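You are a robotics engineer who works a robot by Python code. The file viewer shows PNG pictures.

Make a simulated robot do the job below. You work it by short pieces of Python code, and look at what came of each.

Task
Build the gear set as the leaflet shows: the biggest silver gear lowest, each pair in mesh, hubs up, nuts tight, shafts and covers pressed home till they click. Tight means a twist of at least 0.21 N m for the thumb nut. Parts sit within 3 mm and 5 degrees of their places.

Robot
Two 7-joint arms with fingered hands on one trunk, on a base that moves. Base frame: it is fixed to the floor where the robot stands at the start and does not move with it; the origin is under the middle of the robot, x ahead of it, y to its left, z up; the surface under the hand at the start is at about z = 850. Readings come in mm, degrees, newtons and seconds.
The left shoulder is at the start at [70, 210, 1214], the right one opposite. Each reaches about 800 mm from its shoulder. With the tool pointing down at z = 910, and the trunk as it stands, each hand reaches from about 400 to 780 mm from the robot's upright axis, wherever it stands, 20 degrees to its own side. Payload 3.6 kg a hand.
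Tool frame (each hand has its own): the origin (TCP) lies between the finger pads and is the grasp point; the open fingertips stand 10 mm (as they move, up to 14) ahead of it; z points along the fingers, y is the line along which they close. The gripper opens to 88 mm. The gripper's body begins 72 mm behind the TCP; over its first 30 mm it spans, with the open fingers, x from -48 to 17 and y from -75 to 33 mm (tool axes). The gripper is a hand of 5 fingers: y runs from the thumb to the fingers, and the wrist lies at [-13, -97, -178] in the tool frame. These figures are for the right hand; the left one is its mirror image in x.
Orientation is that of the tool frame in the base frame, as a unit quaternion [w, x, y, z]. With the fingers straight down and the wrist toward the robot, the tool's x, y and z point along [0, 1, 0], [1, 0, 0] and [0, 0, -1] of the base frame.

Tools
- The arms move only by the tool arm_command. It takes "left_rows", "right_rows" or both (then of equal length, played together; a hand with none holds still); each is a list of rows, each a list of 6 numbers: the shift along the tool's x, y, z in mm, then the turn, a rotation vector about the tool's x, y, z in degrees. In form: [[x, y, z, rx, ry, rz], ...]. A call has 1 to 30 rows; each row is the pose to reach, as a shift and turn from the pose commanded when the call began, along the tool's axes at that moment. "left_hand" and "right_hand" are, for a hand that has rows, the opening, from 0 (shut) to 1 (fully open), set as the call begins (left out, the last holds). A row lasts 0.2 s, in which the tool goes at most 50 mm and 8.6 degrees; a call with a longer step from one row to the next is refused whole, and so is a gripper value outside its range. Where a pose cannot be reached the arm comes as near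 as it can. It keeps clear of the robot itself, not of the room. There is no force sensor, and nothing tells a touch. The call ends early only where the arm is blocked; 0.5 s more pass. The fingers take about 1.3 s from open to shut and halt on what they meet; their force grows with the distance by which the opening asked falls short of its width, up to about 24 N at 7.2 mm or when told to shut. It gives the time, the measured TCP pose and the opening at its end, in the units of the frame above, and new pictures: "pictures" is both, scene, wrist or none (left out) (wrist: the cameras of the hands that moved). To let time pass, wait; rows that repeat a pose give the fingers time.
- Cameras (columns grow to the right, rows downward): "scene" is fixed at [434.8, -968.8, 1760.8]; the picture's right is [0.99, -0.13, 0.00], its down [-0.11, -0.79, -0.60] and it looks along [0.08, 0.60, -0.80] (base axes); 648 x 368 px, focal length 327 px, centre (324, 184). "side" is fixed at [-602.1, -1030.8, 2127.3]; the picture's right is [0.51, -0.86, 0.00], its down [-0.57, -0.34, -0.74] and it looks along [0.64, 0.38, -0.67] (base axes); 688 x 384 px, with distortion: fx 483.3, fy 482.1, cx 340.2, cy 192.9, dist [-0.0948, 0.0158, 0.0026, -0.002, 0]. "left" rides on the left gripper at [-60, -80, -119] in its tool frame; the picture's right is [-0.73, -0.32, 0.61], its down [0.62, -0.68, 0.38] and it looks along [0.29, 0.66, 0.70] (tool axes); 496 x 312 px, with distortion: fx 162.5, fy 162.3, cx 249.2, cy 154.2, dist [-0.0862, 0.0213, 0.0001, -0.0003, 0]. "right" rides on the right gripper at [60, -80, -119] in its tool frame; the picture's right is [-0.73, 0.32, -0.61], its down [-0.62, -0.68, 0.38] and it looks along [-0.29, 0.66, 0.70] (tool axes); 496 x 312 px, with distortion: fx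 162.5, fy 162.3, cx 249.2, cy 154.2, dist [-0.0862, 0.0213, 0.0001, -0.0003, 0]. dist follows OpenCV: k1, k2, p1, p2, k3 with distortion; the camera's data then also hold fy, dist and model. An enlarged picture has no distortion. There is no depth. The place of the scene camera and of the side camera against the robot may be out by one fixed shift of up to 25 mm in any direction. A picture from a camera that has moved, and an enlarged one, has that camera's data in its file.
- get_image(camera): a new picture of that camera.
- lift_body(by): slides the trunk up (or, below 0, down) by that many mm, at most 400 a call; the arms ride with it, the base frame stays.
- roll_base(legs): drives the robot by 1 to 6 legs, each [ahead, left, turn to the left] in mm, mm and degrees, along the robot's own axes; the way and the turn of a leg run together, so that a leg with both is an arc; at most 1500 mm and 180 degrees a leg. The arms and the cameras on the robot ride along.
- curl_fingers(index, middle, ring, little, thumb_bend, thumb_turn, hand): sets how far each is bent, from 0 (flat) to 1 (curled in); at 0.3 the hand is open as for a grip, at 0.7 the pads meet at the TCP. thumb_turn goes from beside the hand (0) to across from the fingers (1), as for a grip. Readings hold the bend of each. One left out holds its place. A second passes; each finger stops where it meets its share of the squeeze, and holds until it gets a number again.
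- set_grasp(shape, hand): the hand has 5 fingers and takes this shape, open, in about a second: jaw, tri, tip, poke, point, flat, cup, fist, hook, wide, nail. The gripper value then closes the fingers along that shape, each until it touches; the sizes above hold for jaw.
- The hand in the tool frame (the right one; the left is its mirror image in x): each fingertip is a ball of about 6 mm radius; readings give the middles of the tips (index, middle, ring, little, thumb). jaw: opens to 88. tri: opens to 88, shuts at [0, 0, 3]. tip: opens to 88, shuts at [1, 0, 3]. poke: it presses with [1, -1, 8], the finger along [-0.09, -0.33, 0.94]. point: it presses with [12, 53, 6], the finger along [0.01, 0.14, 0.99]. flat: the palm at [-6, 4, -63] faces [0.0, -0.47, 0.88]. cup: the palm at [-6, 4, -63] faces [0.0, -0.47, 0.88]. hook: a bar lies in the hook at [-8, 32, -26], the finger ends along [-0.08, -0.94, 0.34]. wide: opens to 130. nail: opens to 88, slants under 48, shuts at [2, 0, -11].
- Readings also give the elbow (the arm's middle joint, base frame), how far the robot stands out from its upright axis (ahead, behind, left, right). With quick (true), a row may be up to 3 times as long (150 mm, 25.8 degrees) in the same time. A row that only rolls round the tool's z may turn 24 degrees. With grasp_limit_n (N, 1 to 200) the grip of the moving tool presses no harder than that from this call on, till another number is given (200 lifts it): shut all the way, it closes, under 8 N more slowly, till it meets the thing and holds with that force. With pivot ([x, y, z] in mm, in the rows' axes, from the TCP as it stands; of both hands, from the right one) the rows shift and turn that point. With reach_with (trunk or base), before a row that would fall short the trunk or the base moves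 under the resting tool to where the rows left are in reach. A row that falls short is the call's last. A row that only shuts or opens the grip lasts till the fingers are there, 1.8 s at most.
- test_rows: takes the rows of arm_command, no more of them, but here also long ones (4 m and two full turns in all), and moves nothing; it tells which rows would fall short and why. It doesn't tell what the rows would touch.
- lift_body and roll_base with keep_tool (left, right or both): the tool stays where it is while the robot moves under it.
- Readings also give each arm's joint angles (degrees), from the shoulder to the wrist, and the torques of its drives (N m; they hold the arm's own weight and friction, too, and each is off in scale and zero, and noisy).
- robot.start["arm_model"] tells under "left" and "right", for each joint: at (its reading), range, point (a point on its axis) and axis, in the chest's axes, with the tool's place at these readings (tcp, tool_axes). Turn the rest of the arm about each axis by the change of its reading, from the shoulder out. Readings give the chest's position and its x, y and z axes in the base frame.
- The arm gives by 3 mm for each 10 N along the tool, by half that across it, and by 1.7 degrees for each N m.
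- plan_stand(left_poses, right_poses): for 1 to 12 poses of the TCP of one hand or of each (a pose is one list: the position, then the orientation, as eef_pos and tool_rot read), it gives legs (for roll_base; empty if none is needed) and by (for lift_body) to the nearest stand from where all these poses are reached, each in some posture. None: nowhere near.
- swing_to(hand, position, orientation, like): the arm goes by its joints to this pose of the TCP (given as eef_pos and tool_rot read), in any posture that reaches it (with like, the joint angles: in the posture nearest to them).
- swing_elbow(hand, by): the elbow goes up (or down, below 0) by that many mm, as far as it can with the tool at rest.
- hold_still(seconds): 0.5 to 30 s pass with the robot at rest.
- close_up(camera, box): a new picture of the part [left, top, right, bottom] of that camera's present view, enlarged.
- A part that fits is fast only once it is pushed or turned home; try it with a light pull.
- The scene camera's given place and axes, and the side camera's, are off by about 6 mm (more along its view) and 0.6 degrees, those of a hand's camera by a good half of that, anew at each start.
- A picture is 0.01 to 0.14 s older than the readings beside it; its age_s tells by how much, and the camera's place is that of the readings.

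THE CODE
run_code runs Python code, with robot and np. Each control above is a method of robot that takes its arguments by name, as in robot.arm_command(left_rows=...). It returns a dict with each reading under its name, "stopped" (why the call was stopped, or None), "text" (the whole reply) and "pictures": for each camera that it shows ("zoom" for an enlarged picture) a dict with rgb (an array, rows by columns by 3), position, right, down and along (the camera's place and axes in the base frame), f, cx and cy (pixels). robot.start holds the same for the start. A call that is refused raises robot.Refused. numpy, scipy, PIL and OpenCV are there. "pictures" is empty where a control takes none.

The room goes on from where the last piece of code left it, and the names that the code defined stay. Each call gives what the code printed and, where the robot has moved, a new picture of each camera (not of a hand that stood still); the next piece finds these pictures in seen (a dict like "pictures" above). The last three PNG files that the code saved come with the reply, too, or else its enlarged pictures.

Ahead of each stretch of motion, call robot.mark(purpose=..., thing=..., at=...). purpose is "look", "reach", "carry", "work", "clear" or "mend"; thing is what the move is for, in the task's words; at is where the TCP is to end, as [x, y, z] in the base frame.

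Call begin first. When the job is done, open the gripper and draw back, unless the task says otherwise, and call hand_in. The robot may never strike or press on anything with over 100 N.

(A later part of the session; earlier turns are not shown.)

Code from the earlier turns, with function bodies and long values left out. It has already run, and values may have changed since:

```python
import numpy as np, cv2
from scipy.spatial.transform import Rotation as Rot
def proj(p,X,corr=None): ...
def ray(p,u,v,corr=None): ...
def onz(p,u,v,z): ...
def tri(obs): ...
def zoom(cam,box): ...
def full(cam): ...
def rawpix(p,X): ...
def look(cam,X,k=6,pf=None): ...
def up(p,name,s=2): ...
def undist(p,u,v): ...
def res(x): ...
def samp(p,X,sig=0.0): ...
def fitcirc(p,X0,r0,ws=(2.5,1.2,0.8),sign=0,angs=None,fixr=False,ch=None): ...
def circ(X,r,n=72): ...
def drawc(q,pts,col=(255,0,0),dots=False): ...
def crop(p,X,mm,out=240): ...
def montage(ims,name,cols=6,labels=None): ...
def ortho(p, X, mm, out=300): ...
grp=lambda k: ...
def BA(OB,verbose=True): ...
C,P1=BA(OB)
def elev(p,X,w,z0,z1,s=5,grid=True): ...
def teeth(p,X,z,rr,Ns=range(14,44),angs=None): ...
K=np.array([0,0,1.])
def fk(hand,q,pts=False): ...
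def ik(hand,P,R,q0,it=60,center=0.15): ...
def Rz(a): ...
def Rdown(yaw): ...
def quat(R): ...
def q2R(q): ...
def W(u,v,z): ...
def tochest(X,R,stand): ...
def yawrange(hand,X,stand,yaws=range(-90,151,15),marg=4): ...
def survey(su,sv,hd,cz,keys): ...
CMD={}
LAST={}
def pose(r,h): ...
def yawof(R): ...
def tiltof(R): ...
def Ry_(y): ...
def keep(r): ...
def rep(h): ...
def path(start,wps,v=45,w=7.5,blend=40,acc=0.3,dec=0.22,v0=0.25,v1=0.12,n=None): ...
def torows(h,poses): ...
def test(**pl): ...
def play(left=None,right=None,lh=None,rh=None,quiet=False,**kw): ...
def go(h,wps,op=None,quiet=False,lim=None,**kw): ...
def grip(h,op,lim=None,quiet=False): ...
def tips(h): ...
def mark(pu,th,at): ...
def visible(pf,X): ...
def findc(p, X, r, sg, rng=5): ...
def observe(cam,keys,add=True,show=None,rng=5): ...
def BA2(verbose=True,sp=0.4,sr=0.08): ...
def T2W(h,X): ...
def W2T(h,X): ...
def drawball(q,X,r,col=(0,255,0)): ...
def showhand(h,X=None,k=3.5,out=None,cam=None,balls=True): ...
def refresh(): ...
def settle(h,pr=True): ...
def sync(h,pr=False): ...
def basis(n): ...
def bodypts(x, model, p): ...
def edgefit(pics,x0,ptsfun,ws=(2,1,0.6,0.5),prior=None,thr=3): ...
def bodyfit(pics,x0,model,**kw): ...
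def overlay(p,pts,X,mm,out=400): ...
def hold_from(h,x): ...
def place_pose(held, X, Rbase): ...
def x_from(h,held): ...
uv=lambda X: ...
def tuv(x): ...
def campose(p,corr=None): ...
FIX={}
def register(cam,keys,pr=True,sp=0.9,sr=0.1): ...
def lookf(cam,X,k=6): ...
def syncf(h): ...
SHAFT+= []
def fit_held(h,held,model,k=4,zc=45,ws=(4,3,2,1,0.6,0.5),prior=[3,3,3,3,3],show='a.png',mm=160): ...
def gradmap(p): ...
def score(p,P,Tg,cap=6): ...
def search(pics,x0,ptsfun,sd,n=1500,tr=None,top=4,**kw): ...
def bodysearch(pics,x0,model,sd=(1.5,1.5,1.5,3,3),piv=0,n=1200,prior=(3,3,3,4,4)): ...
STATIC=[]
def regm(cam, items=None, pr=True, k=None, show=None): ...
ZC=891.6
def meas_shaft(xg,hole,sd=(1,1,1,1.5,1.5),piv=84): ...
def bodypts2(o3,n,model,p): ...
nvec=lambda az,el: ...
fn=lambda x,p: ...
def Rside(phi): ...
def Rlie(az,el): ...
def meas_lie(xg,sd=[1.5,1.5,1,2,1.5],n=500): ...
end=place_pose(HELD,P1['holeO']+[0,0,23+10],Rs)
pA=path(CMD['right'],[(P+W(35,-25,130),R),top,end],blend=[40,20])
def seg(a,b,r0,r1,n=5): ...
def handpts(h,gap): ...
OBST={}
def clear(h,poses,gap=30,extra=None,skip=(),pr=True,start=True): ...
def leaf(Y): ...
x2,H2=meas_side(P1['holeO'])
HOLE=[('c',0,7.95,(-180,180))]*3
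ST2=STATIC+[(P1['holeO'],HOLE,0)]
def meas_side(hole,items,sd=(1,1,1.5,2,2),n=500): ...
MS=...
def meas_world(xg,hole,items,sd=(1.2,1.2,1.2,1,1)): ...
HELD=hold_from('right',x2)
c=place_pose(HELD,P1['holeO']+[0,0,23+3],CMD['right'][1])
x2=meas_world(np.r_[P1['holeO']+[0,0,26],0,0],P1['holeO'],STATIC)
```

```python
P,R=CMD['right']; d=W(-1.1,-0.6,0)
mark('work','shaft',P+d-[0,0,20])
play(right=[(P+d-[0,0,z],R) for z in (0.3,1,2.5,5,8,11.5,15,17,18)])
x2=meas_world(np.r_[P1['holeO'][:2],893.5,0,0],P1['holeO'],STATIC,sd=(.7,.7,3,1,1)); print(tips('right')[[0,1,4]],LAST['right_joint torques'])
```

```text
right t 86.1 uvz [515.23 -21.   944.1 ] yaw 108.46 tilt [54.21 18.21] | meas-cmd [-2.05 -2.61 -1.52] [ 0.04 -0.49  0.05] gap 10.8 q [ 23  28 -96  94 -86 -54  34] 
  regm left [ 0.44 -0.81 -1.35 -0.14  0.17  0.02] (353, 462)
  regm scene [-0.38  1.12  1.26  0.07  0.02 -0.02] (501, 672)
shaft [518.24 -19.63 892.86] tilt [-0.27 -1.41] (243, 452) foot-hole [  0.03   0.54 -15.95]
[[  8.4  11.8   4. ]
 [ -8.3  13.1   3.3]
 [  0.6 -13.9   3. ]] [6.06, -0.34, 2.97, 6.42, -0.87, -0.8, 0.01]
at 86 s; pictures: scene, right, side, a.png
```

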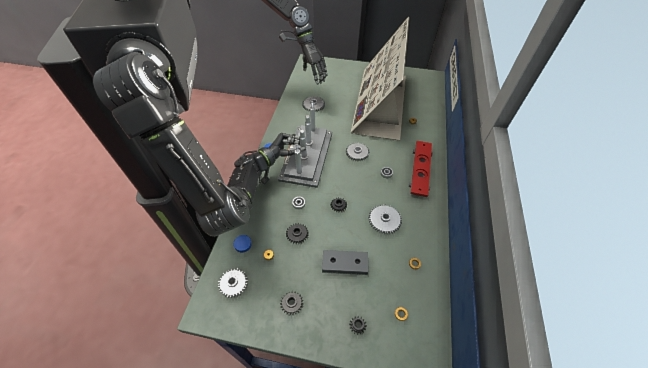

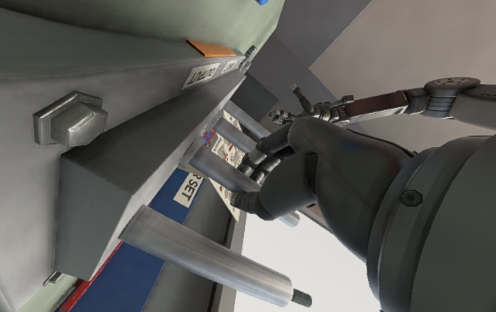

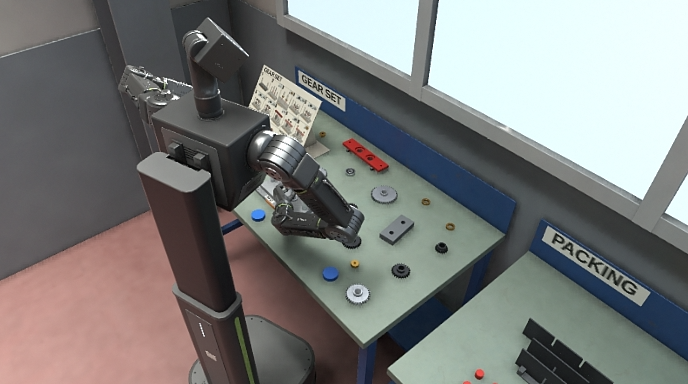

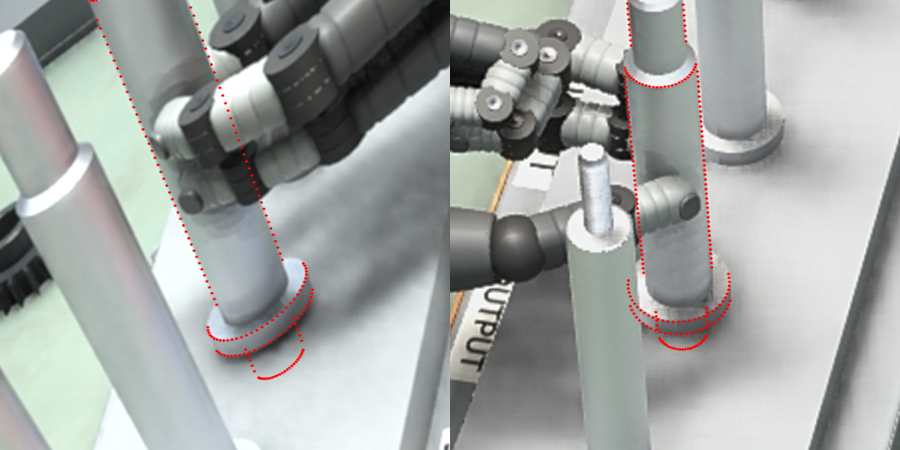

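```python
P,R=CMD['right']; d=W(0.2,0.9,0); z0=settle('right',False)[0][2]
play(right=[(P+d-[0,0,z],R) for z in (1,3,5.5,7.5,8.5)],grasp_limit_n=24)
print('tcp dz',settle('right',False)[0][2]-z0)
x2=meas_world(np.r_[P1['holeO'][:2],891.8,0,0],P1['holeO'],STATIC,sd=(.5,.5,1,.6,.6)); print(tips('right')[[0,1,4]],LAST['right_joint torques'])
```

```text
right t 87.3 uvz [515.52 -19.73 939.3 ] yaw 108.46 tilt [54.21 18.22] | meas-cmd [-1.96 -2.24  2.18] [ 0.37 -0.47  0.04] gap 8.2 q [ 23  28 -96  92 -87 -54  35] 
tcp dz -5.278131809134948
  regm left [ 0.09 -1.04 -1.21 -0.15  0.19  0.08] (318, 462)
  regm scene [ 0.89 -0.75 -1.24 -0.05 -0.04 -0.03] (503, 672)
shaft [518.22 -19.55 891.48] tilt [-0.16  0.18] (253, 452) foot-hole [ -0.03  -0.02 -17.33]
[[ 12.5  11.3   3.1]
 [ -7.2  11.5   2.4]
 [ -2.2 -13.5   3.5]] [0.78, 4.01, -1.24, -0.25, 1.56, 1.46, 0.24]
at 87 s; pictures: scene, right, side, a.png
```

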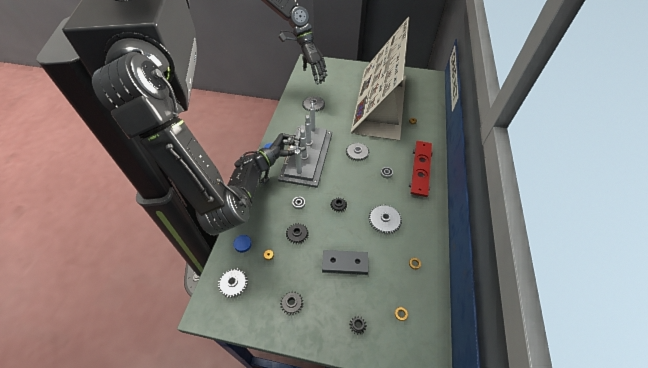

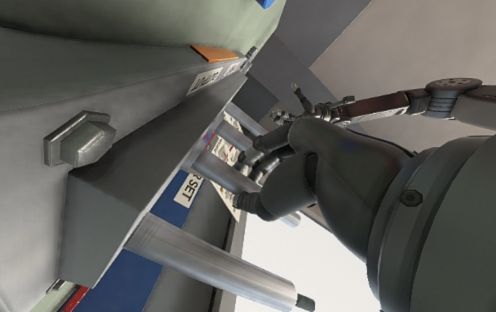

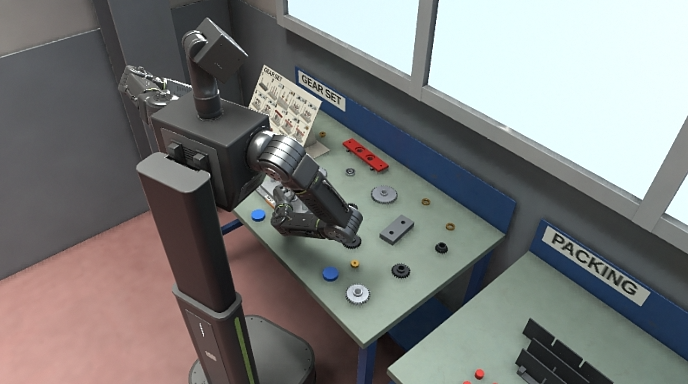

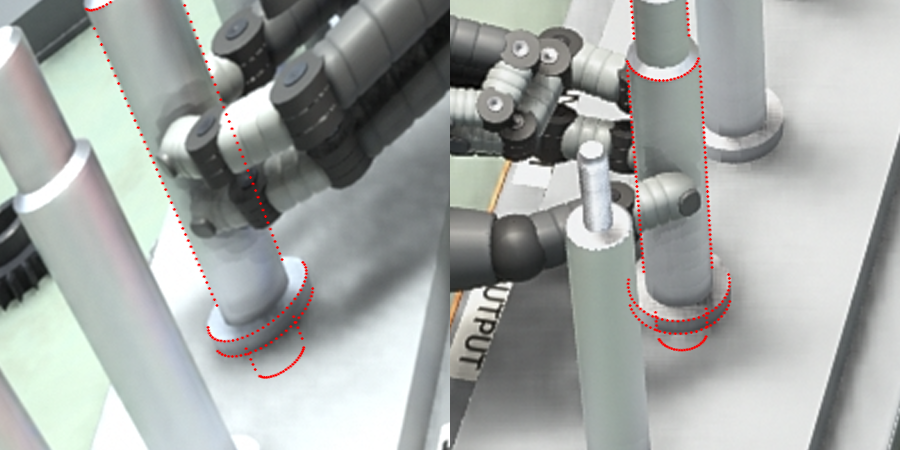

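```python
P,R=CMD['right']; z0=LAST['right_eef_pos'][2]
play(right=[(P+[0,0,z],R) for z in (2.5,5.5,8)])
x2=meas_world(np.r_[P1['holeO'][:2],891.8,0,0],P1['holeO'],STATIC,sd=(.5,.5,1.5,.6,.6)); print(tips('right')[[0,1,4]],LAST['right_joint torques'])
```

```text
right t 88.5 uvz [516.11 -20.48 941.2 ] yaw 108.55 tilt [54.17 18.27] | meas-cmd [-1.38 -2.98 -3.92] [-0.45 -0.32  0.15] gap 9.8 q [ 23  28 -96  94 -86 -53  33] 
  regm left [ 0.48 -0.7  -1.   -0.11  0.17  0.01] (340, 462)
  regm scene [ 0.52 -0.51 -1.14 -0.04 -0.02 -0.05] (494, 672)
shaft [518.31 -19.59 891.52] tilt [-0.04  0.01] (275, 452) foot-hole [  0.02   0.   -17.29]
[[  7.   11.8   3.1]
 [ -7.2  11.5   2.4]
 [ -0.3 -14.8   3.1]] [6.81, 1.42, 3.22, 6.47, -0.62, -1.09, 0.06]
at 89 s; pictures: scene, side, a.png
```

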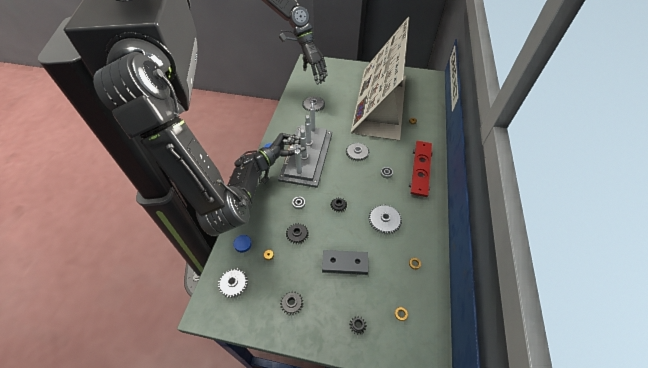

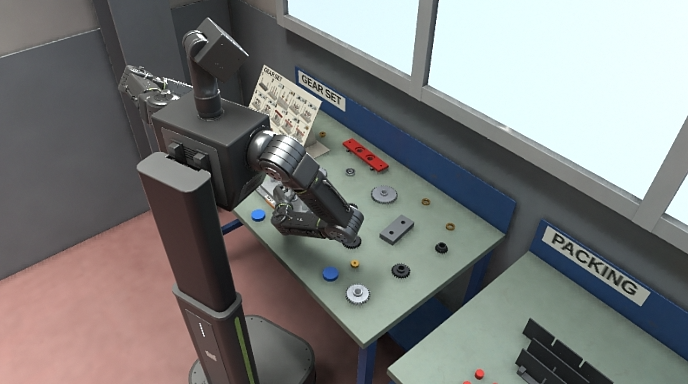

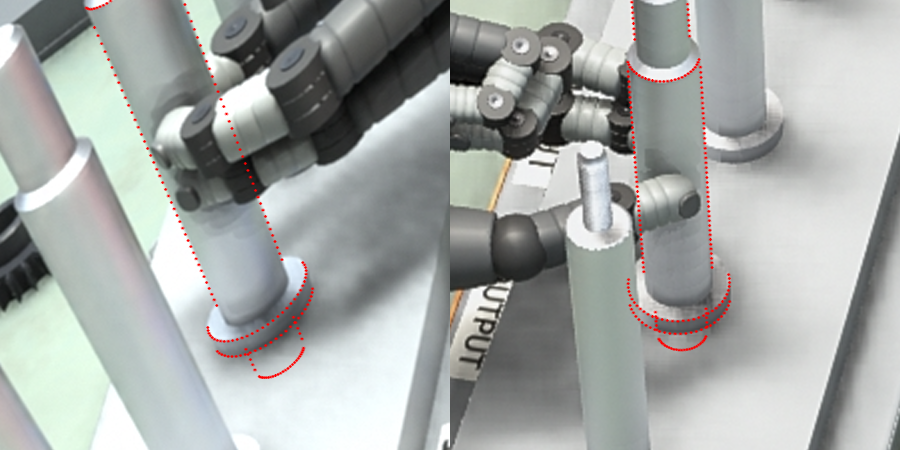

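```python
P,R=CMD['right']
play(right=[(P+[0,0,z],R) for z in (1.5,3)])
x2=meas_world(np.r_[P1['holeO'][:2],892,0,0],P1['holeO'],STATIC,sd=(.5,.5,1.5,.6,.6)); print(tips('right')[[0,1,4]],LAST['right_joint torques'])
```

```text
right t 89.5 uvz [515.97 -19.79 943.7 ] yaw 108.55 tilt [54.17 18.28] | meas-cmd [-1.52 -2.29 -4.42] [-0.29 -0.27  0.15] gap 9.2 q [ 23  29 -96  94 -85 -53  33] 
  regm left [ 0.31 -0.9  -1.37 -0.15  0.18  0.03] (349, 462)
  regm scene [ 0.15 -0.08 -0.27 -0.01 -0.   -0.03] (520, 672)
shaft [518.22 -19.44 891.48] tilt [-0.01 -0.03] (263, 452) foot-hole [ -0.09   0.18 -17.33]
[[ 12.3  10.4   3.6]
 [ -8.   12.2   3.1]
 [  3.3 -14.3   2.9]] [7.23, 0.32, 3.76, 6.78, -1.13, -1.63, 0.0]
at 90 s; pictures: scene, right, side, a.png
```

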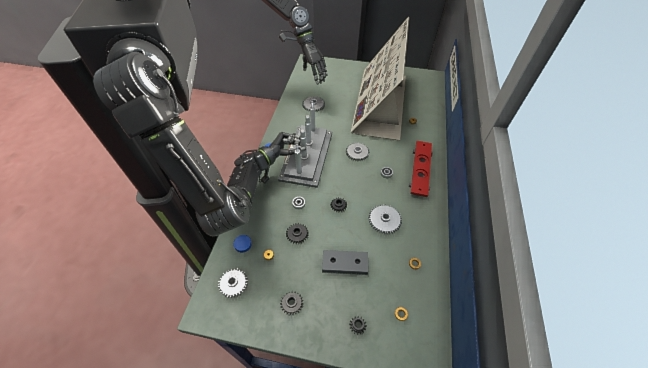

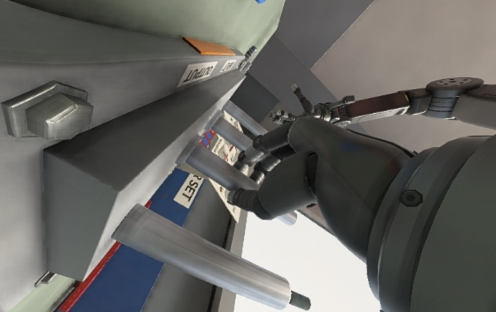

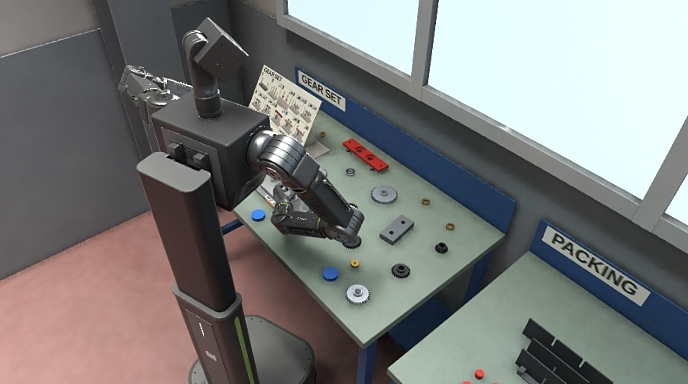

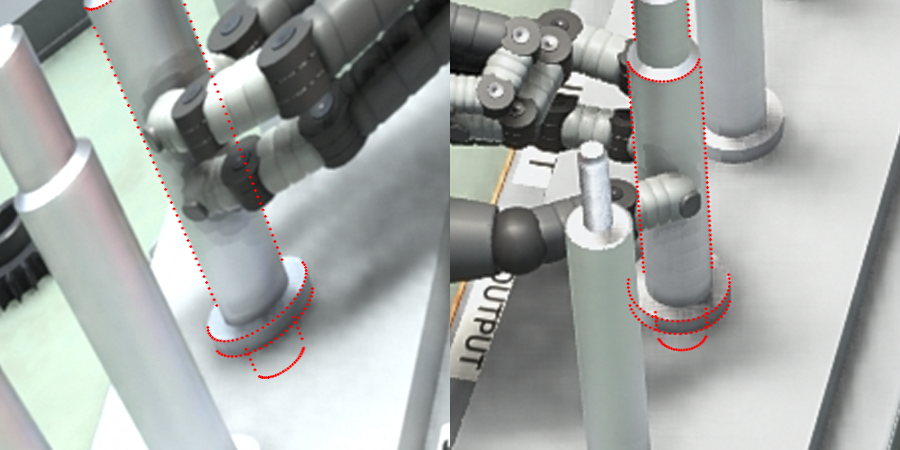

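```python
OBST['shO']=('cyl',P1['holeO'],10,1013); STATIC.append((np.r_[P1['holeO'][:2],ZC],SHAFT,65))
C0=CMD['right']; P,R=C0
pB=path(C0,[(P-R[:,2]*22+[0,0,45],R),(P-R[:,2]*15+[0,0,175],R),(W(720,-290,1140),Ry_(20))],blend=[20,40]); print(len(pB))
clear('right',pB,34); r=robot.test_rows(right_rows=torows('right',pB[::2]+[pB[-1]])); print(r['text'][:300])
```

```text
23
clear: [('shO', (5.7, 0, [0, -24, 2])), ('postO', (17.1, 0, [1, -39, -47])), ('table', (22.0, 0, [63, -86, -126])), ('postOstud', (22.1, 0, [1, -39, -47])), ('flange', (25.8, 0, [63, -86, -126]))]
right hand would fall short: row 7, 8 (row 7: joint 4 at its end (1 is at the shoulder); short by 32.0 mm and 11.0 degrees; another posture of the arm reaches the last pose; with reach_with the robot looks for a place from which the rows are in reach)
right fingertips at the last pose, as now bent (
at 90 s; pictures: scene, side
```

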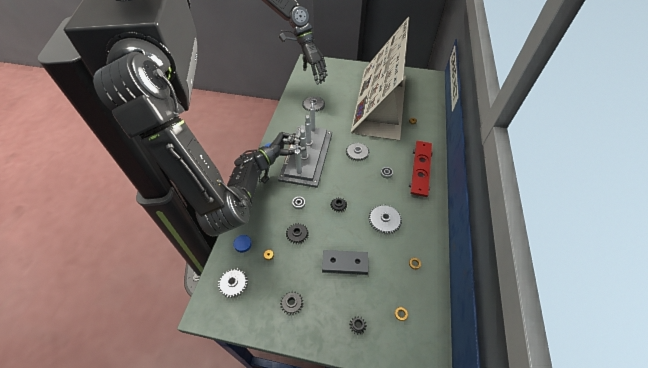

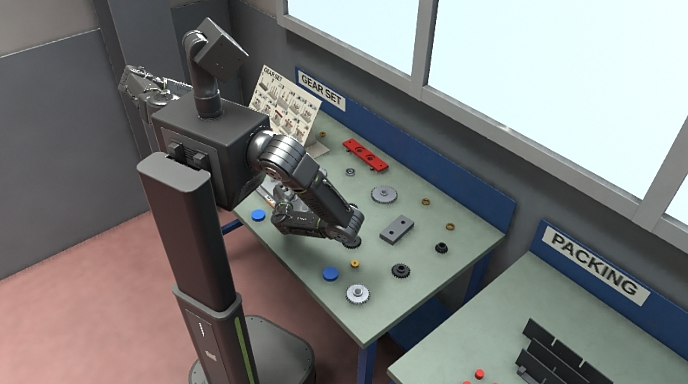

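```python
def wdist(h,poses):
    sg=1 if h=='right' else -1; hd=LAST['robot x, y, heading'][2]; S=np.array(LAST['chest position'])+Rz(hd)@[68,-210*sg,0]
    d=[np.linalg.norm(p+R@[-12.6*sg,-96.9,-177.8]-S) for p,R in poses]; return round(min(d)),round(max(d))
def qtest(h,pl):
    idx=sorted(set(list(range(0,len(pl),1+len(pl)//30))+[len(pl)-1]))[-30:]
    t=robot.test_rows(**{h+'_rows':torows(h,[pl[i] for i in idx])})['text']; print('test:',t.split('\n')[0][:260],wdist(h,pl)); return t.startswith('every')
print(wdist('right',pB),wdist('right',pA))
pB=path(C0,[(P-R[:,2]*18+[0,0,45],R),(P+[0,0,160],R),(W(770,-180,1090),Ry_(30))],blend=[20,40]); print(len(pB))
clear('right',pB,34); qtest('right',pB)
```

```text
(239, 438) (279, 433)
22
clear: [('shO', (5.7, 0, [0, -24, 2])), ('postO', (17.0, 0, [1, -39, -47])), ('postOstud', (22.0, 0, [1, -39, -47])), ('table', (22.0, 0, [63, -86, -126])), ('flange', (25.7, 0, [63, -86, -126]))]
test: every row is in reach (297, 438)
at 90 s; pictures: scene, side
```

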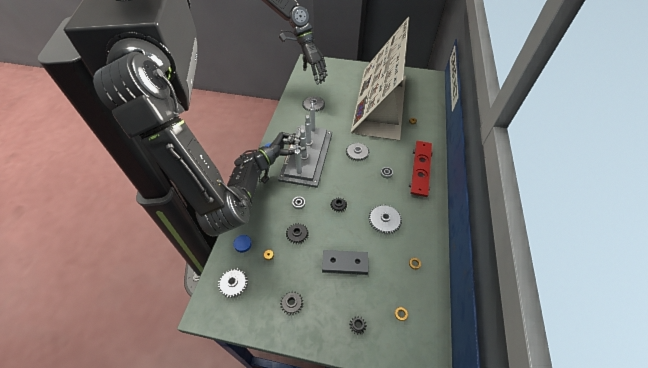

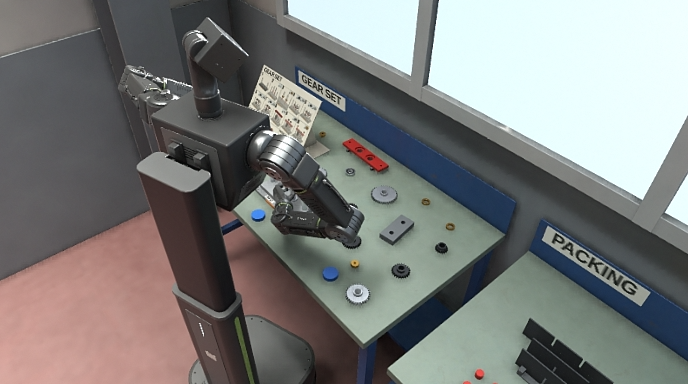

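```python
mark('clear','shaft',pB[-1][0])
grip('right',0.42,quiet=True)
play(right=pB)
mark('reach','spacer',P1['sp1'])
r=keep(robot.lift_body(by=-120,keep_tool='left')); print(r['stopped'],LAST['chest position']); sync('left'); sync('right'); rep('right'); rep('left')
for y in(0,10,20): print(y,wdist('right',[(P1['sp1']+[0,0,2],Ry_(y))]),wdist('right',[(P1['sp2']+[0,0,2],Ry_(y))]))
```

```text
right t 95.9 uvz [ 766.08 -183.1  1089.  ] yaw 30.20 tilt [-0.08 -0.22] | meas-cmd [-3.92 -3.1  -1.  ] [-0.22  0.08  0.2 ] gap 38.5 q [ 42  46 -45 103  42 -70  31] 
None [95.9, -207.1, 1254.9]
right t 98.3 uvz [ 766.91 -182.34  969.3 ] yaw 30.09 tilt [ 0.14 -0.25] | meas-cmd [0. 0. 0.] [-0. -0.  0.] gap 38.5 q [ 43  46 -46 103  42 -70  31] 
left t 98.3 uvz [473.04 303.51 989.97] yaw -44.79 tilt [-0.07 -0.37] | meas-cmd [0. 0. 0.] [-0. -0.  0.] gap 87.7 q [  98   80 -115  102  121  -49  -59] 
0 (575, 575) (568, 568)
10 (578, 578) (576, 576)
20 (585, 585) (586, 586)
at 98 s; pictures: scene, right, side
```

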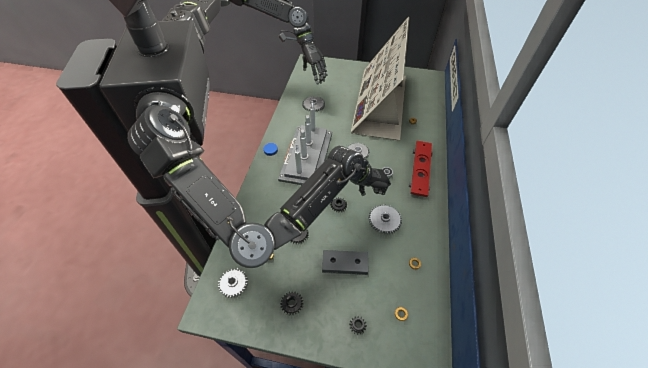

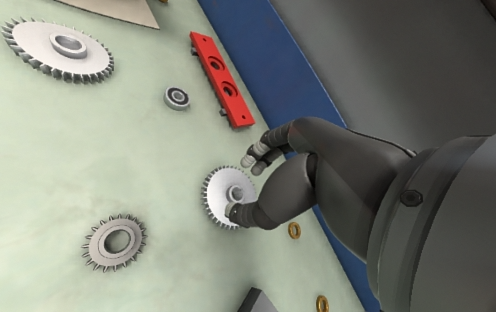

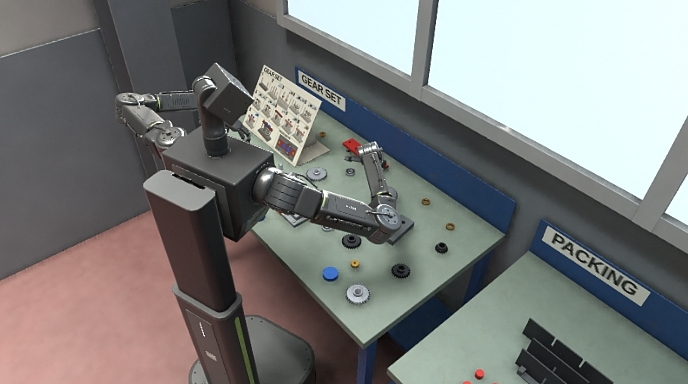

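```python
ZT=851.7
def RG(yaw,t=1.5): return Ry_(yaw)@Rot.from_euler('x',-t,degrees=True).as_matrix()
print(RG(0)@[0,-20,0]@K)   # thumb side height
Rp=RG(0); G=np.r_[P1['sp1'][:2],ZT+9]
mark('reach','spacer',G)
go('right',[(G+[0,0,60],Rp),(G+[0,0,15],Rp)],op=0.53,blend=25); sync('right',1)
o=observe('right',['sp1','sil_big','brg2','blk_20','sil_B','sp2'],show='b.png')
q=showhand('right',P1['sp1'],4); up(q,'a.png',0.8); print(tips('right')[[0,1,4]])
```

```text
-0.5235389661574631
right t 101.4 uvz [ 921.53 -330.69  874.3 ] yaw -0.14 tilt [1.53 0.18] | meas-cmd [-0.84 -1.55 -1.4 ] [ 0.18 -0.03 -0.14] gap 45.9 q [ 48  36 -41  52  34 -49  30] 
  read-cam [ 0.58 -1.45 -0.31] [0.01 0.   0.01]
   right sp1 d_uv [ 0.47 -0.05] r 10.44 q 0.82 dist 165 
   right sp2 d_uv [ 0.72 -1.5 ] r 10.84 q 1.00 dist 251 
[[  7.1  28.6   3.5]
 [ -6.6  29.4   3.3]
 [ -0.6 -30.5   2. ]]
at 101 s; pictures: scene, right, side, b.png, a.png
```

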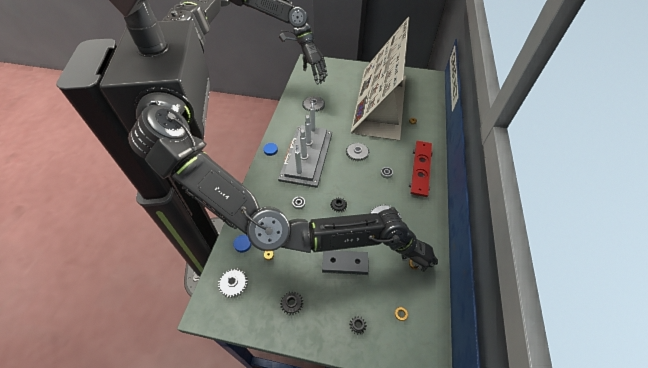

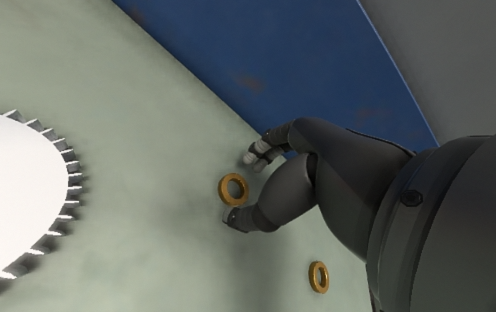

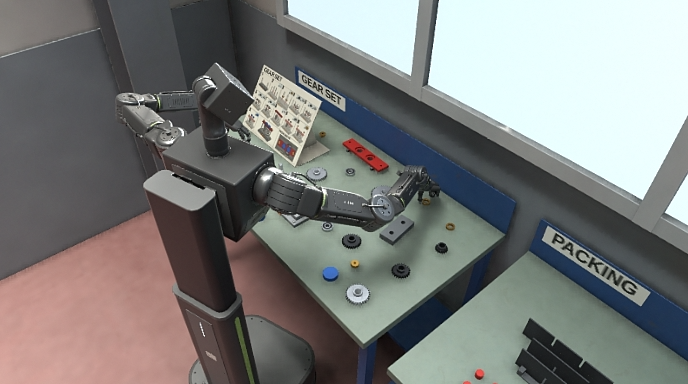

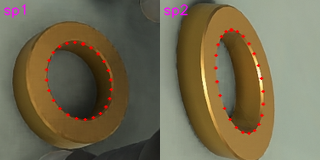

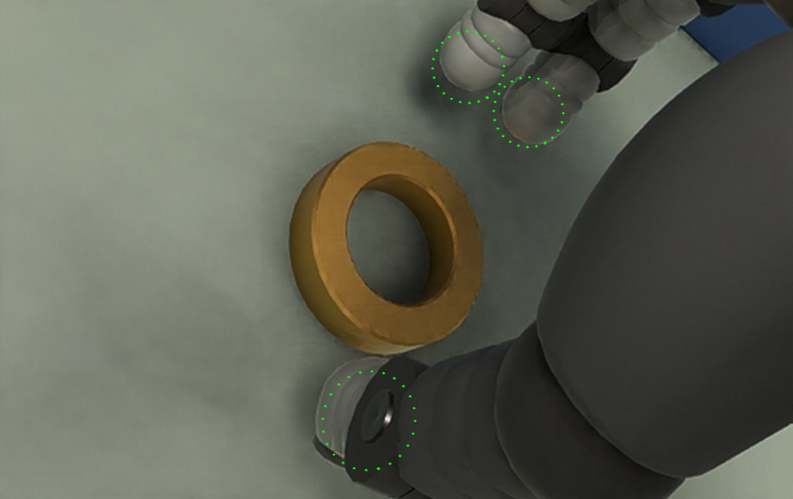

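```python
def ringmodel(ro,ri,h,ch=0.5): return [('c',h-ch,ro,(95,265)),('c',h,ri,(-180,180)),('c',ch,ro,(-80,80)),('c',0.2,ri,(115,245)),('c',h-ch,ro,(-85,85))]
p=look('right',P1['sp1'],6); p2=look('right',P1['sp2'],6)
f5=lambda x,p: bodypts(np.r_[x[:2],859.7-x[4],0,0],ringmodel(*x[2:5]),p)
x,q=search([p],np.r_[P1['sp1'][:2],16.5,10.6,8],f5,[.7,.7,.2,.2,.3],n=300); print(uv(np.r_[x[:2],0]-np.r_[P1['sp1'][:2],0]),x[2:],q)
print('ring bottom centre in tool',W2T('right',np.r_[x[:2],859.7-x[4]]))
up(overlay(p,f5(x,p)[0],np.r_[x[:2],856],55,500),'a.png',1)
```

```text
[ 0.78 -0.29  0.  ] [16.54 10.77  8.19] (133, 167)
ring bottom centre in tool [-0.25  1.58 23.15]
at 101 s; pictures: a.png
```

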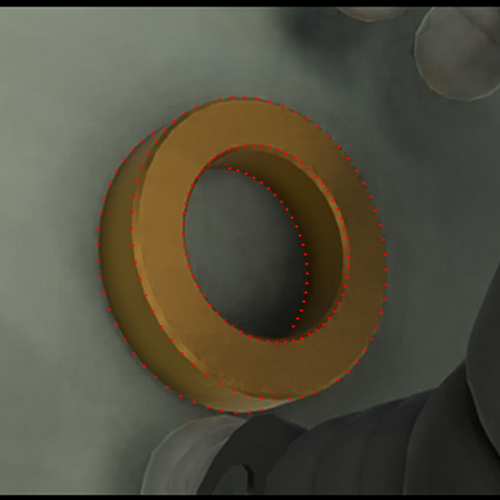

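```python
RING=ringmodel(16.5,10.75,8.1)
P,R=CMD['right']; G=T2W('right',[-0.7,1.5,14.5])
go('right',[(G,R)],v=7,quiet=True)
grip('right',0,lim=6); print(tips('right')[[0,1,4]])
mark('carry','spacer',P1['holeI']+[0,0,140])
go('right',[(G+[0,0,20],R)],v=10); sync('right',1); print(tips('right')[[0,1,4]])
def fit_part(h,held,model,zc=4,k=5,sd=(1,1,1.5,2,2),n=500,mm=70,prior=(3,3,3,5,5),name='a.png'):
    xg=x_from(h,held); p=lookf(h,xg[:3]+[0,0,zc],k)
    x,q=bodysearch([p],xg,model,sd=sd,n=n,prior=prior); H=hold_from(h,x); print('held',H[0],np.degrees(H[1][:2]),q,'at',uv(x),'tilt',tuv(x))
    if name: up(overlay(p,bodypts(x,model,p)[0],x[:3]+[0,0,zc],mm,400),name,1)
    return H
HELD=fit_part('right',(np.array([0.3,0,8.6]),np.array([0,0.026,-1.])),RING)
```

```text
right t 104.5 uvz [ 923.61 -330.27  861.  ] yaw -0.14 tilt [1.53 0.18] | meas-cmd [ 0.77 -0.37  0.85] [0.01 0.01 0.01] gap 28.0 q [ 48  35 -41  48  34 -46  28] 
[[  6.6  18.6   3.4]
 [ -6.7  18.2   3.3]
 [  0.7 -21.1   2.3]]
right t 106.0 uvz [ 924.78 -330.28  880.6 ] yaw -0.14 tilt [1.53 0.18] | meas-cmd [ 1.94 -0.38  0.45] [0.01 0.01 0.01] gap 26.2 q [ 48  37 -40  52  34 -50  29] 
  read-cam [ 0.84 -0.51  0.7 ] [ 0.05 -0.07  0.02]
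[[  7.8  18.6   4. ]
 [ -6.7  18.2   3.3]
 [  0.  -21.8   1.9]]
held [ 0.17  0.46 11.01] [0.79 1.77] (113, 167) at [ 924.68 -329.58  868.9 ] tilt [0.29 0.68]
at 106 s; pictures: scene, right, side, a.png
```

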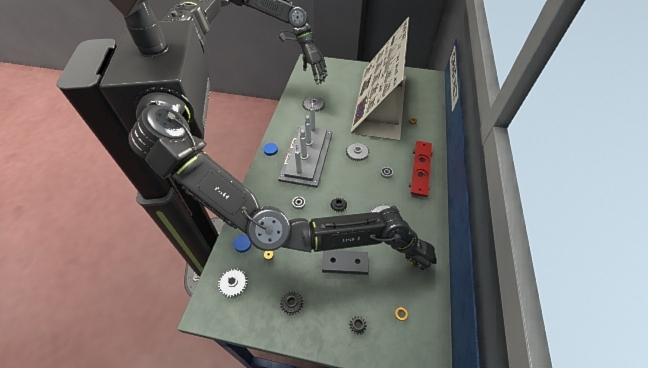

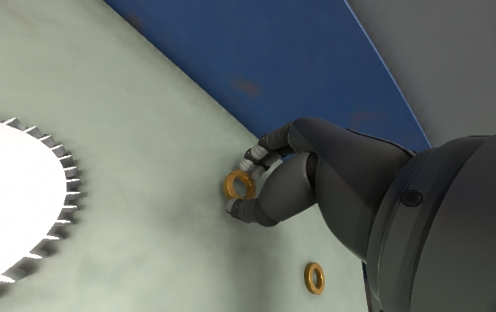

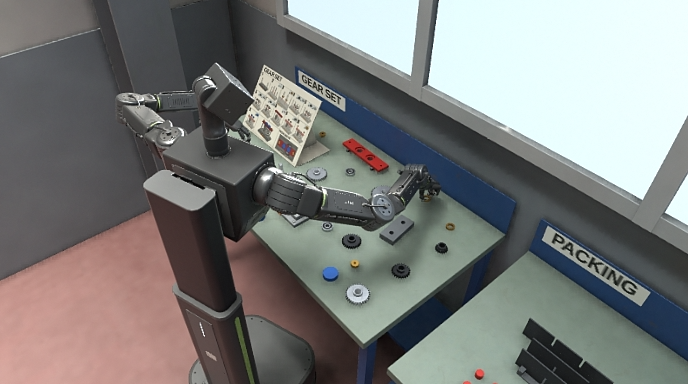

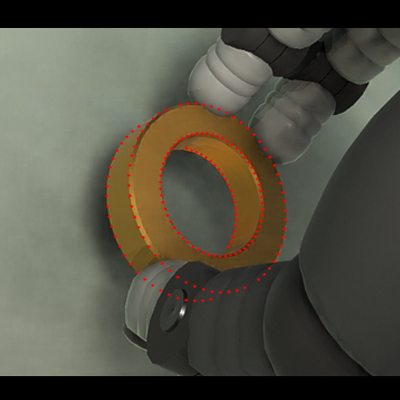

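```python
ZS=1012.8
HELD=(np.array([0.7,-0.4,9.8]),HELD[1])
c=place_pose(HELD,np.r_[P1['holeI'][:2],ZS+8],Ry_(45))
pl=path(CMD['right'],[(CMD['right'][0]+W(-25,20,70),RG(5)),(c[0]+W(60,-55,25),c[1]),(c[0]+[0,0,14],c[1]),c],blend=[40,40,8],acc=0.25,v0=0.2,dec=0.2,v1=0.08)
clear('right',pl,26,seg([0,0,6],[0,0,6],17,17,1),skip=('table',)); print(len(pl),wdist('right',pl))
mark('carry','spacer',c[0]); play(right=pl); sync('right',1); print(tips('right')[[0,1,4]])
regm('right'); regm('left'); syncf('right')
H=fit_part('right',HELD,RING)
x=x_from('right',H); pl_=lookf('left',x[:3],6); up(overlay(pl_,bodypts(x,RING,pl_)[0],x[:3],80,500),'b.png',1)
```

```text
clear: [('shI', (-5.4, 17, 'held')), ('shO', (34.7, 14, [0, -20, 2])), ('postIstud', (42.9, 17, [7, 24, -6])), ('postI', (51.2, 17, [7, 20, 3])), ('wall', (56.4, 0, [8, 33, -25]))]
18 (337, 560)
right t 110.0 uvz [ 517.15   49.69 1030.1 ] yaw 44.80 tilt [0.99 1.77] | meas-cmd [-1.9  -0.15 -0.5 ] [-0.04 -0.29 -0.19] gap 26.9 q [ 100   12 -107  121   49  -70   95] 
  read-cam [-0.08 -1.69 -1.12] [-0.2  -0.14  0.03]
[[  6.7  18.8   2.9]
 [ -8.   18.3   2.5]
 [  1.5 -20.6   2.9]]
  regm right [ 0.15  0.43  0.1  -0.06  0.01  0.04] (539, 714)
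  regm left [ 0.53 -1.29  1.32  0.04  0.13  0.11] (415, 714)
held [ 1.38 -0.17  9.5 ] [-2.82  2.06] (114, 167) at [ 516.42   52.   1021.54] tilt [ 2.67 -2.45]
at 110 s; pictures: scene, right, side, a.png, b.png
```

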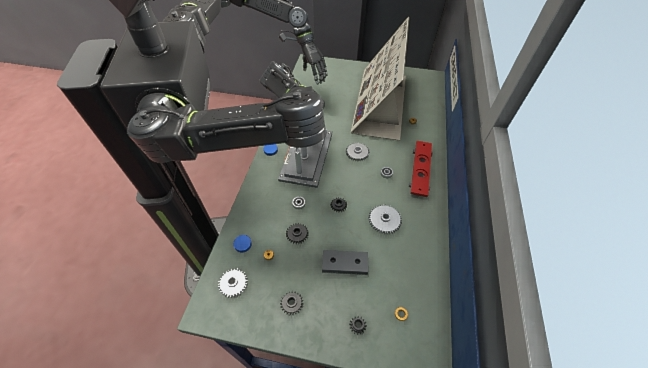

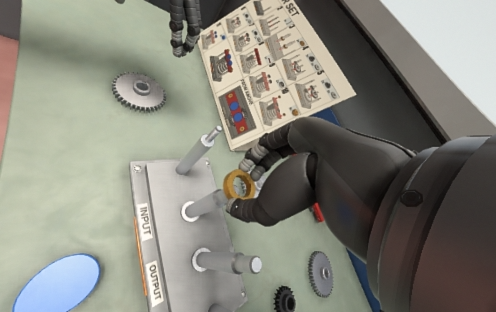

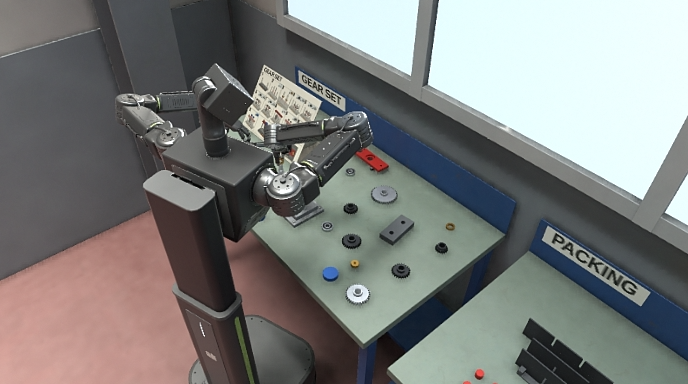

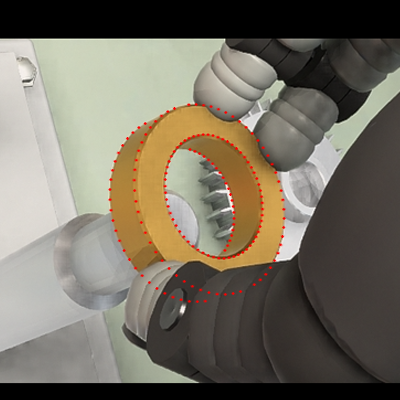

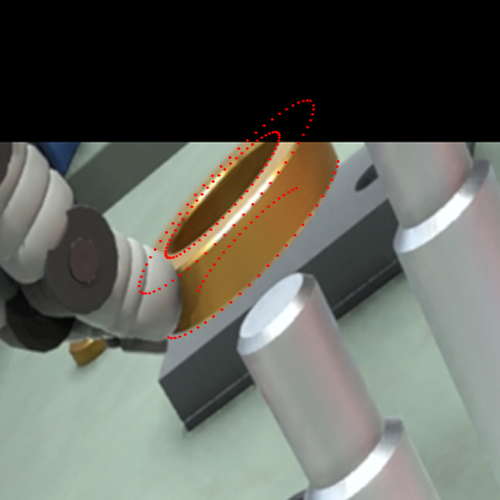

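```python
HELD=H; R=place_pose(HELD,P1['holeI'],CMD['right'][1])[1]; print(tiltof(R))
Rm_=Rot.from_matrix([CMD['right'][1],R]).mean().as_matrix()
pp=lambda z: (np.r_[P1['holeI'][:2],z]-Rm_@HELD[0],Rm_)
pl=path(CMD['right'],[pp(ZS+3),pp(954)],v=11,blend=3,v0=0.3,dec=0.3,v1=0.3)
clear('right',pl,38,skip=('table',))
mark('carry','spacer',pl[-1][0]); play(right=pl); C0=CMD['right']; sync('right',1); print(tips('right')[[0,1,4]]); CMD['right']=C0
up(look('right',T2W('right',[0,0,0]),3.5),'a.png',1.3)
```

```text
[ 3.45 -0.55]
clear: [('shI', (5.8, 8, [-21, -6, -47])), ('shO', (25.1, 8, [0, -45, -60])), ('postI', (27.1, 8, [8, 37, -25])), ('postIstud', (32.1, 4, [8, 37, -25])), ('plate', (68.6, 8, [0, -26, 2]))]
right t 112.4 uvz [518.69  48.64 963.7 ] yaw 44.83 tilt [2.24 0.55] | meas-cmd [-0.44 -0.75  0.18] [-0.13 -0.13  0.07] gap 19.9 q [  92   10 -115  117   38  -69   99] 
  read-cam [ 0.67 -1.35 -0.57] [-0.11 -0.1   0.12]
[[  7.   14.1   3.2]
 [ -8.   12.8   1.8]
 [  0.2 -13.2   1.9]]
at 112 s; pictures: scene, right, side, a.png
```

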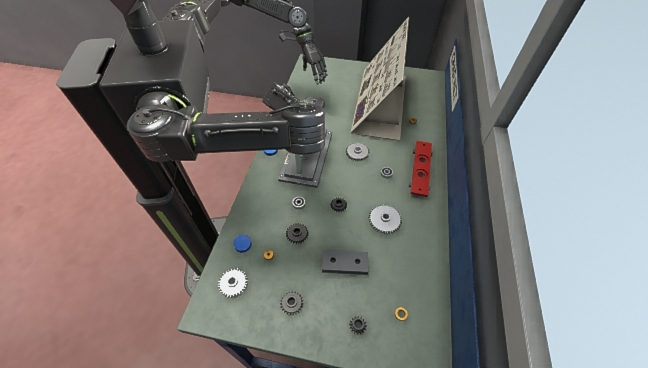

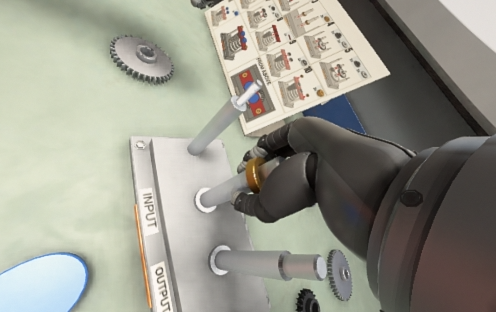

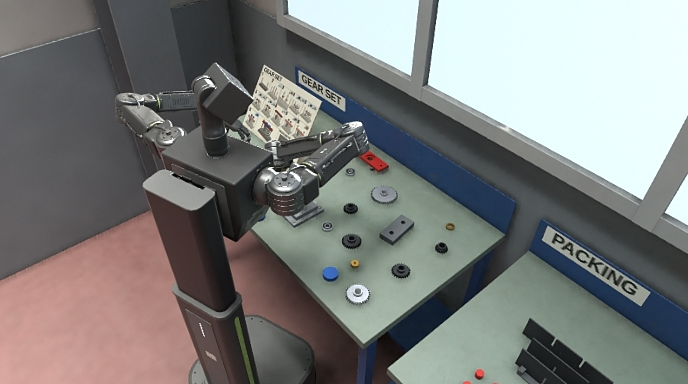

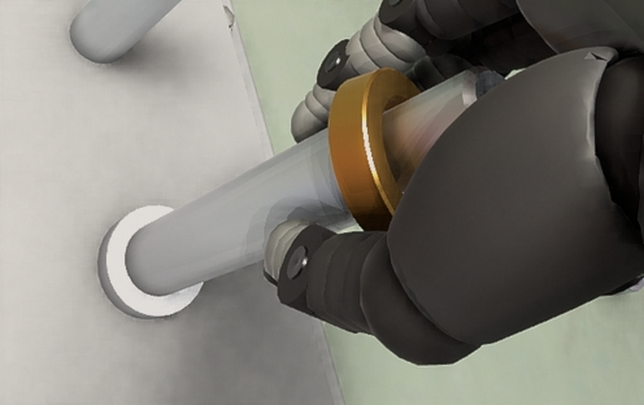

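```python
regm('right'); regm('left'); Xr=np.r_[P1['holeI'][:2],982]
pics=[lookf('right',Xr,5),lookf('left',Xr,6)]
x,q=bodysearch(pics,np.r_[Xr,0,0],RING,sd=(1,1,4,5,5),n=2000); print(uv(x)-uv(P1['holeI'])*[1,1,0],tuv(x),q)
montage([overlay(p,bodypts(x,RING,p)[0],x[:3],80,500) for p in pics],'a.png')
```

```text
regm right [ 0.9   2.24  0.91  0.14  0.   -0.05] (500, 714)
  regm left [ 0.24 -1.44  0.98 -0.02  0.18  0.13] (368, 714)
[  0.21   0.09 981.9 ] [15.59 -5.22] (149, 334)
at 112 s; pictures: a.png
```

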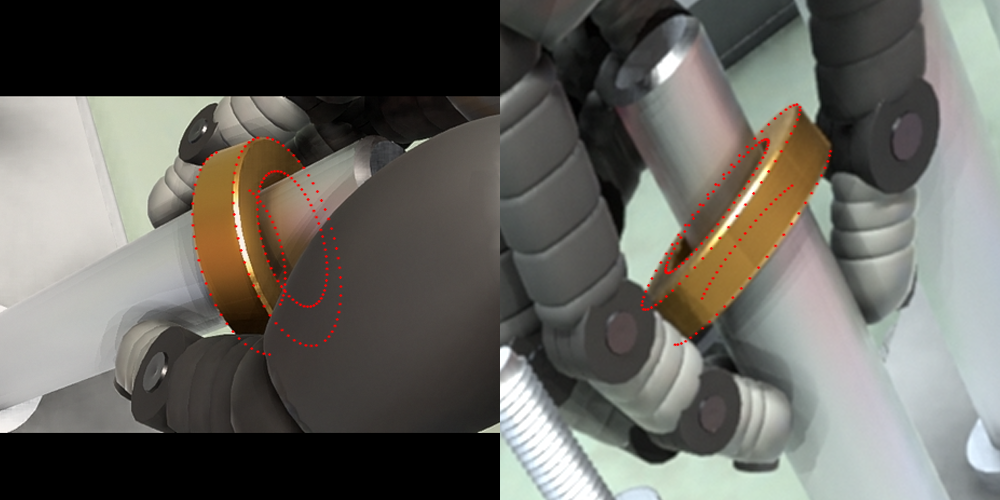

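```python
mark('clear','spacer',CMD['right'][0])
grip('right',0.53)
def ring_state(hole,zs=(ZC,982),sd=(1,1,3,5,5)):
    regm('right'); regm('left'); best=None
    for z in zs:
        Xr=np.r_[hole[:2],z]; pics=[lookf('right',Xr,5),lookf('left',Xr,6)]
        x,q=bodysearch(pics,np.r_[Xr,0,0],RING,sd=sd if z>900 else (.4,.4,.6,.5,.5),n=800 if z>900 else 60); print(z,uv(x)-uv(hole)*[1,1,0],tuv(x),q)
        if best is None or q[0]>best[1][0]: best=(x,q,pics)
    x,q,pics=best; montage([overlay(p,bodypts(x,RING,p)[0],x[:3],80,400) for p in pics],'a.png'); return x
x=ring_state(P1['holeI'])
```

```text
right t 115.1 uvz [520.09  48.29 962.7 ] yaw 44.83 tilt [2.24 0.55] | meas-cmd [ 0.96 -1.1  -0.82] [-0.13 -0.13  0.07] gap 46.3 q [  92   10 -115  117   38  -69   99] 
  regm right [ 0.19  0.52 -0.12  0.06  0.01 -0.04] (518, 714)
  regm left [ 0.7  -1.34  0.6  -0.06  0.12  0.06] (419, 714)
891.6 [  3.4    0.45 889.11] [-26.24  -0.84] (67, 334)
982 [  0.15   0.04 981.99] [15.5 -4.9] (158, 334)
at 115 s; pictures: scene, right, side, a.png
```

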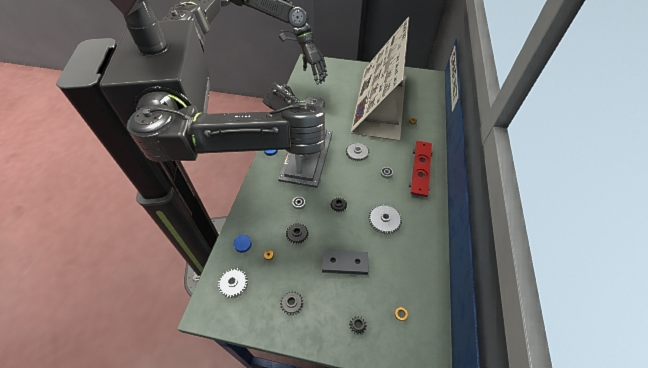

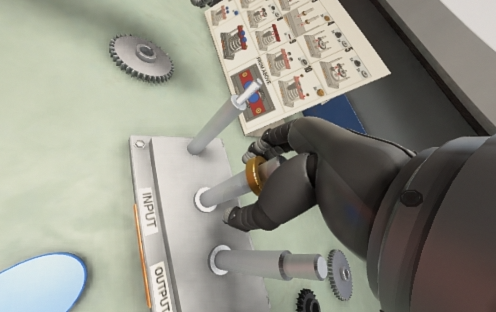

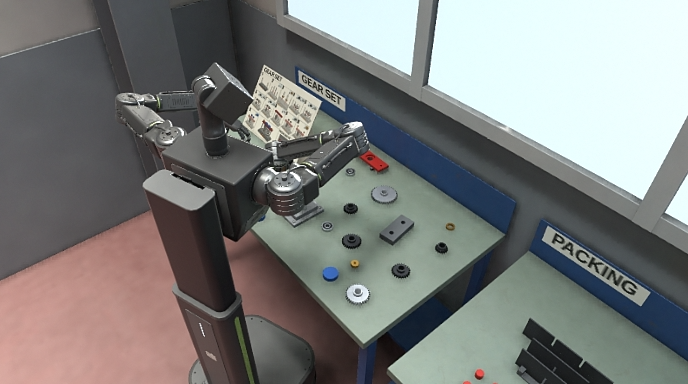

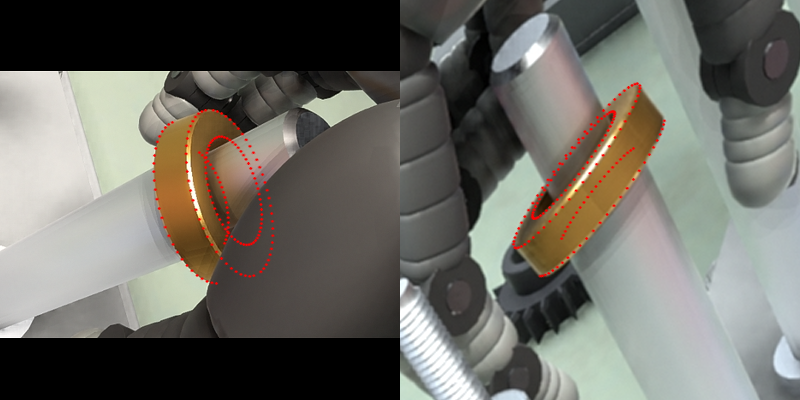

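```python
P,R=syncf('right'); th=np.array([0,-30.3,2.1]); print(tips('right')[4])
tgt=lambda z: (np.r_[(P1['holeI']+14.3*nvec(162,0))[:2],z]-R@th,R)
pl=path(CMD['right'],[(P+[0,0,42],R),tgt(1006)],v=16,blend=8)
o=clear('right',pl+[tgt(995)],46,skip=('table',))
mark('mend','spacer',tgt(996)[0]); play(right=pl)
regm('right'); regm('left'); syncf('right'); T=T2W('right',th); d=uv(T-P1['holeI']); print('thumb',d,T[2],np.hypot(*d[:2]),np.degrees(np.arctan2(d[1],d[0])))
Xr=np.r_[P1['holeI'][:2],995]; ims=[drawball(crop(lookf(c,Xr,k),Xr,70,450),T,5.5) for c,k in(('right',5),('left',6))]; montage(ims,'a.png')
```

```text
[  0.1 -30.    3.6]
clear: [('shI', (-1.9, 6, [0, -30, 2])), ('postI', (15.8, 8, [7, 30, 3])), ('postIstud', (19.1, 8, [8, 37, -16])), ('shO', (23.3, 0, [0, -46, -60])), ('plate', (68.4, 0, [0, -30, 2]))]
right t 117.0 uvz [ 526.06   76.07 1008.7 ] yaw 44.83 tilt [2.24 0.55] | meas-cmd [-0.13 -0.03 -0.48] [-0.14 -0.04  0.  ] gap 46.3 q [  96    8 -109  113   47  -70   93] 
  regm right [ 0.81  0.   -0.71 -0.03 -0.01 -0.1 ] (466, 714)
  regm left [ 0.49 -1.54  0.74 -0.04  0.13  0.1 ] (391, 714)
thumb [-13.87   4.35 120.26] 1006.0615325111577 14.536940988414898 162.59898204758537
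at 117 s; pictures: scene, right, side, a.png
```

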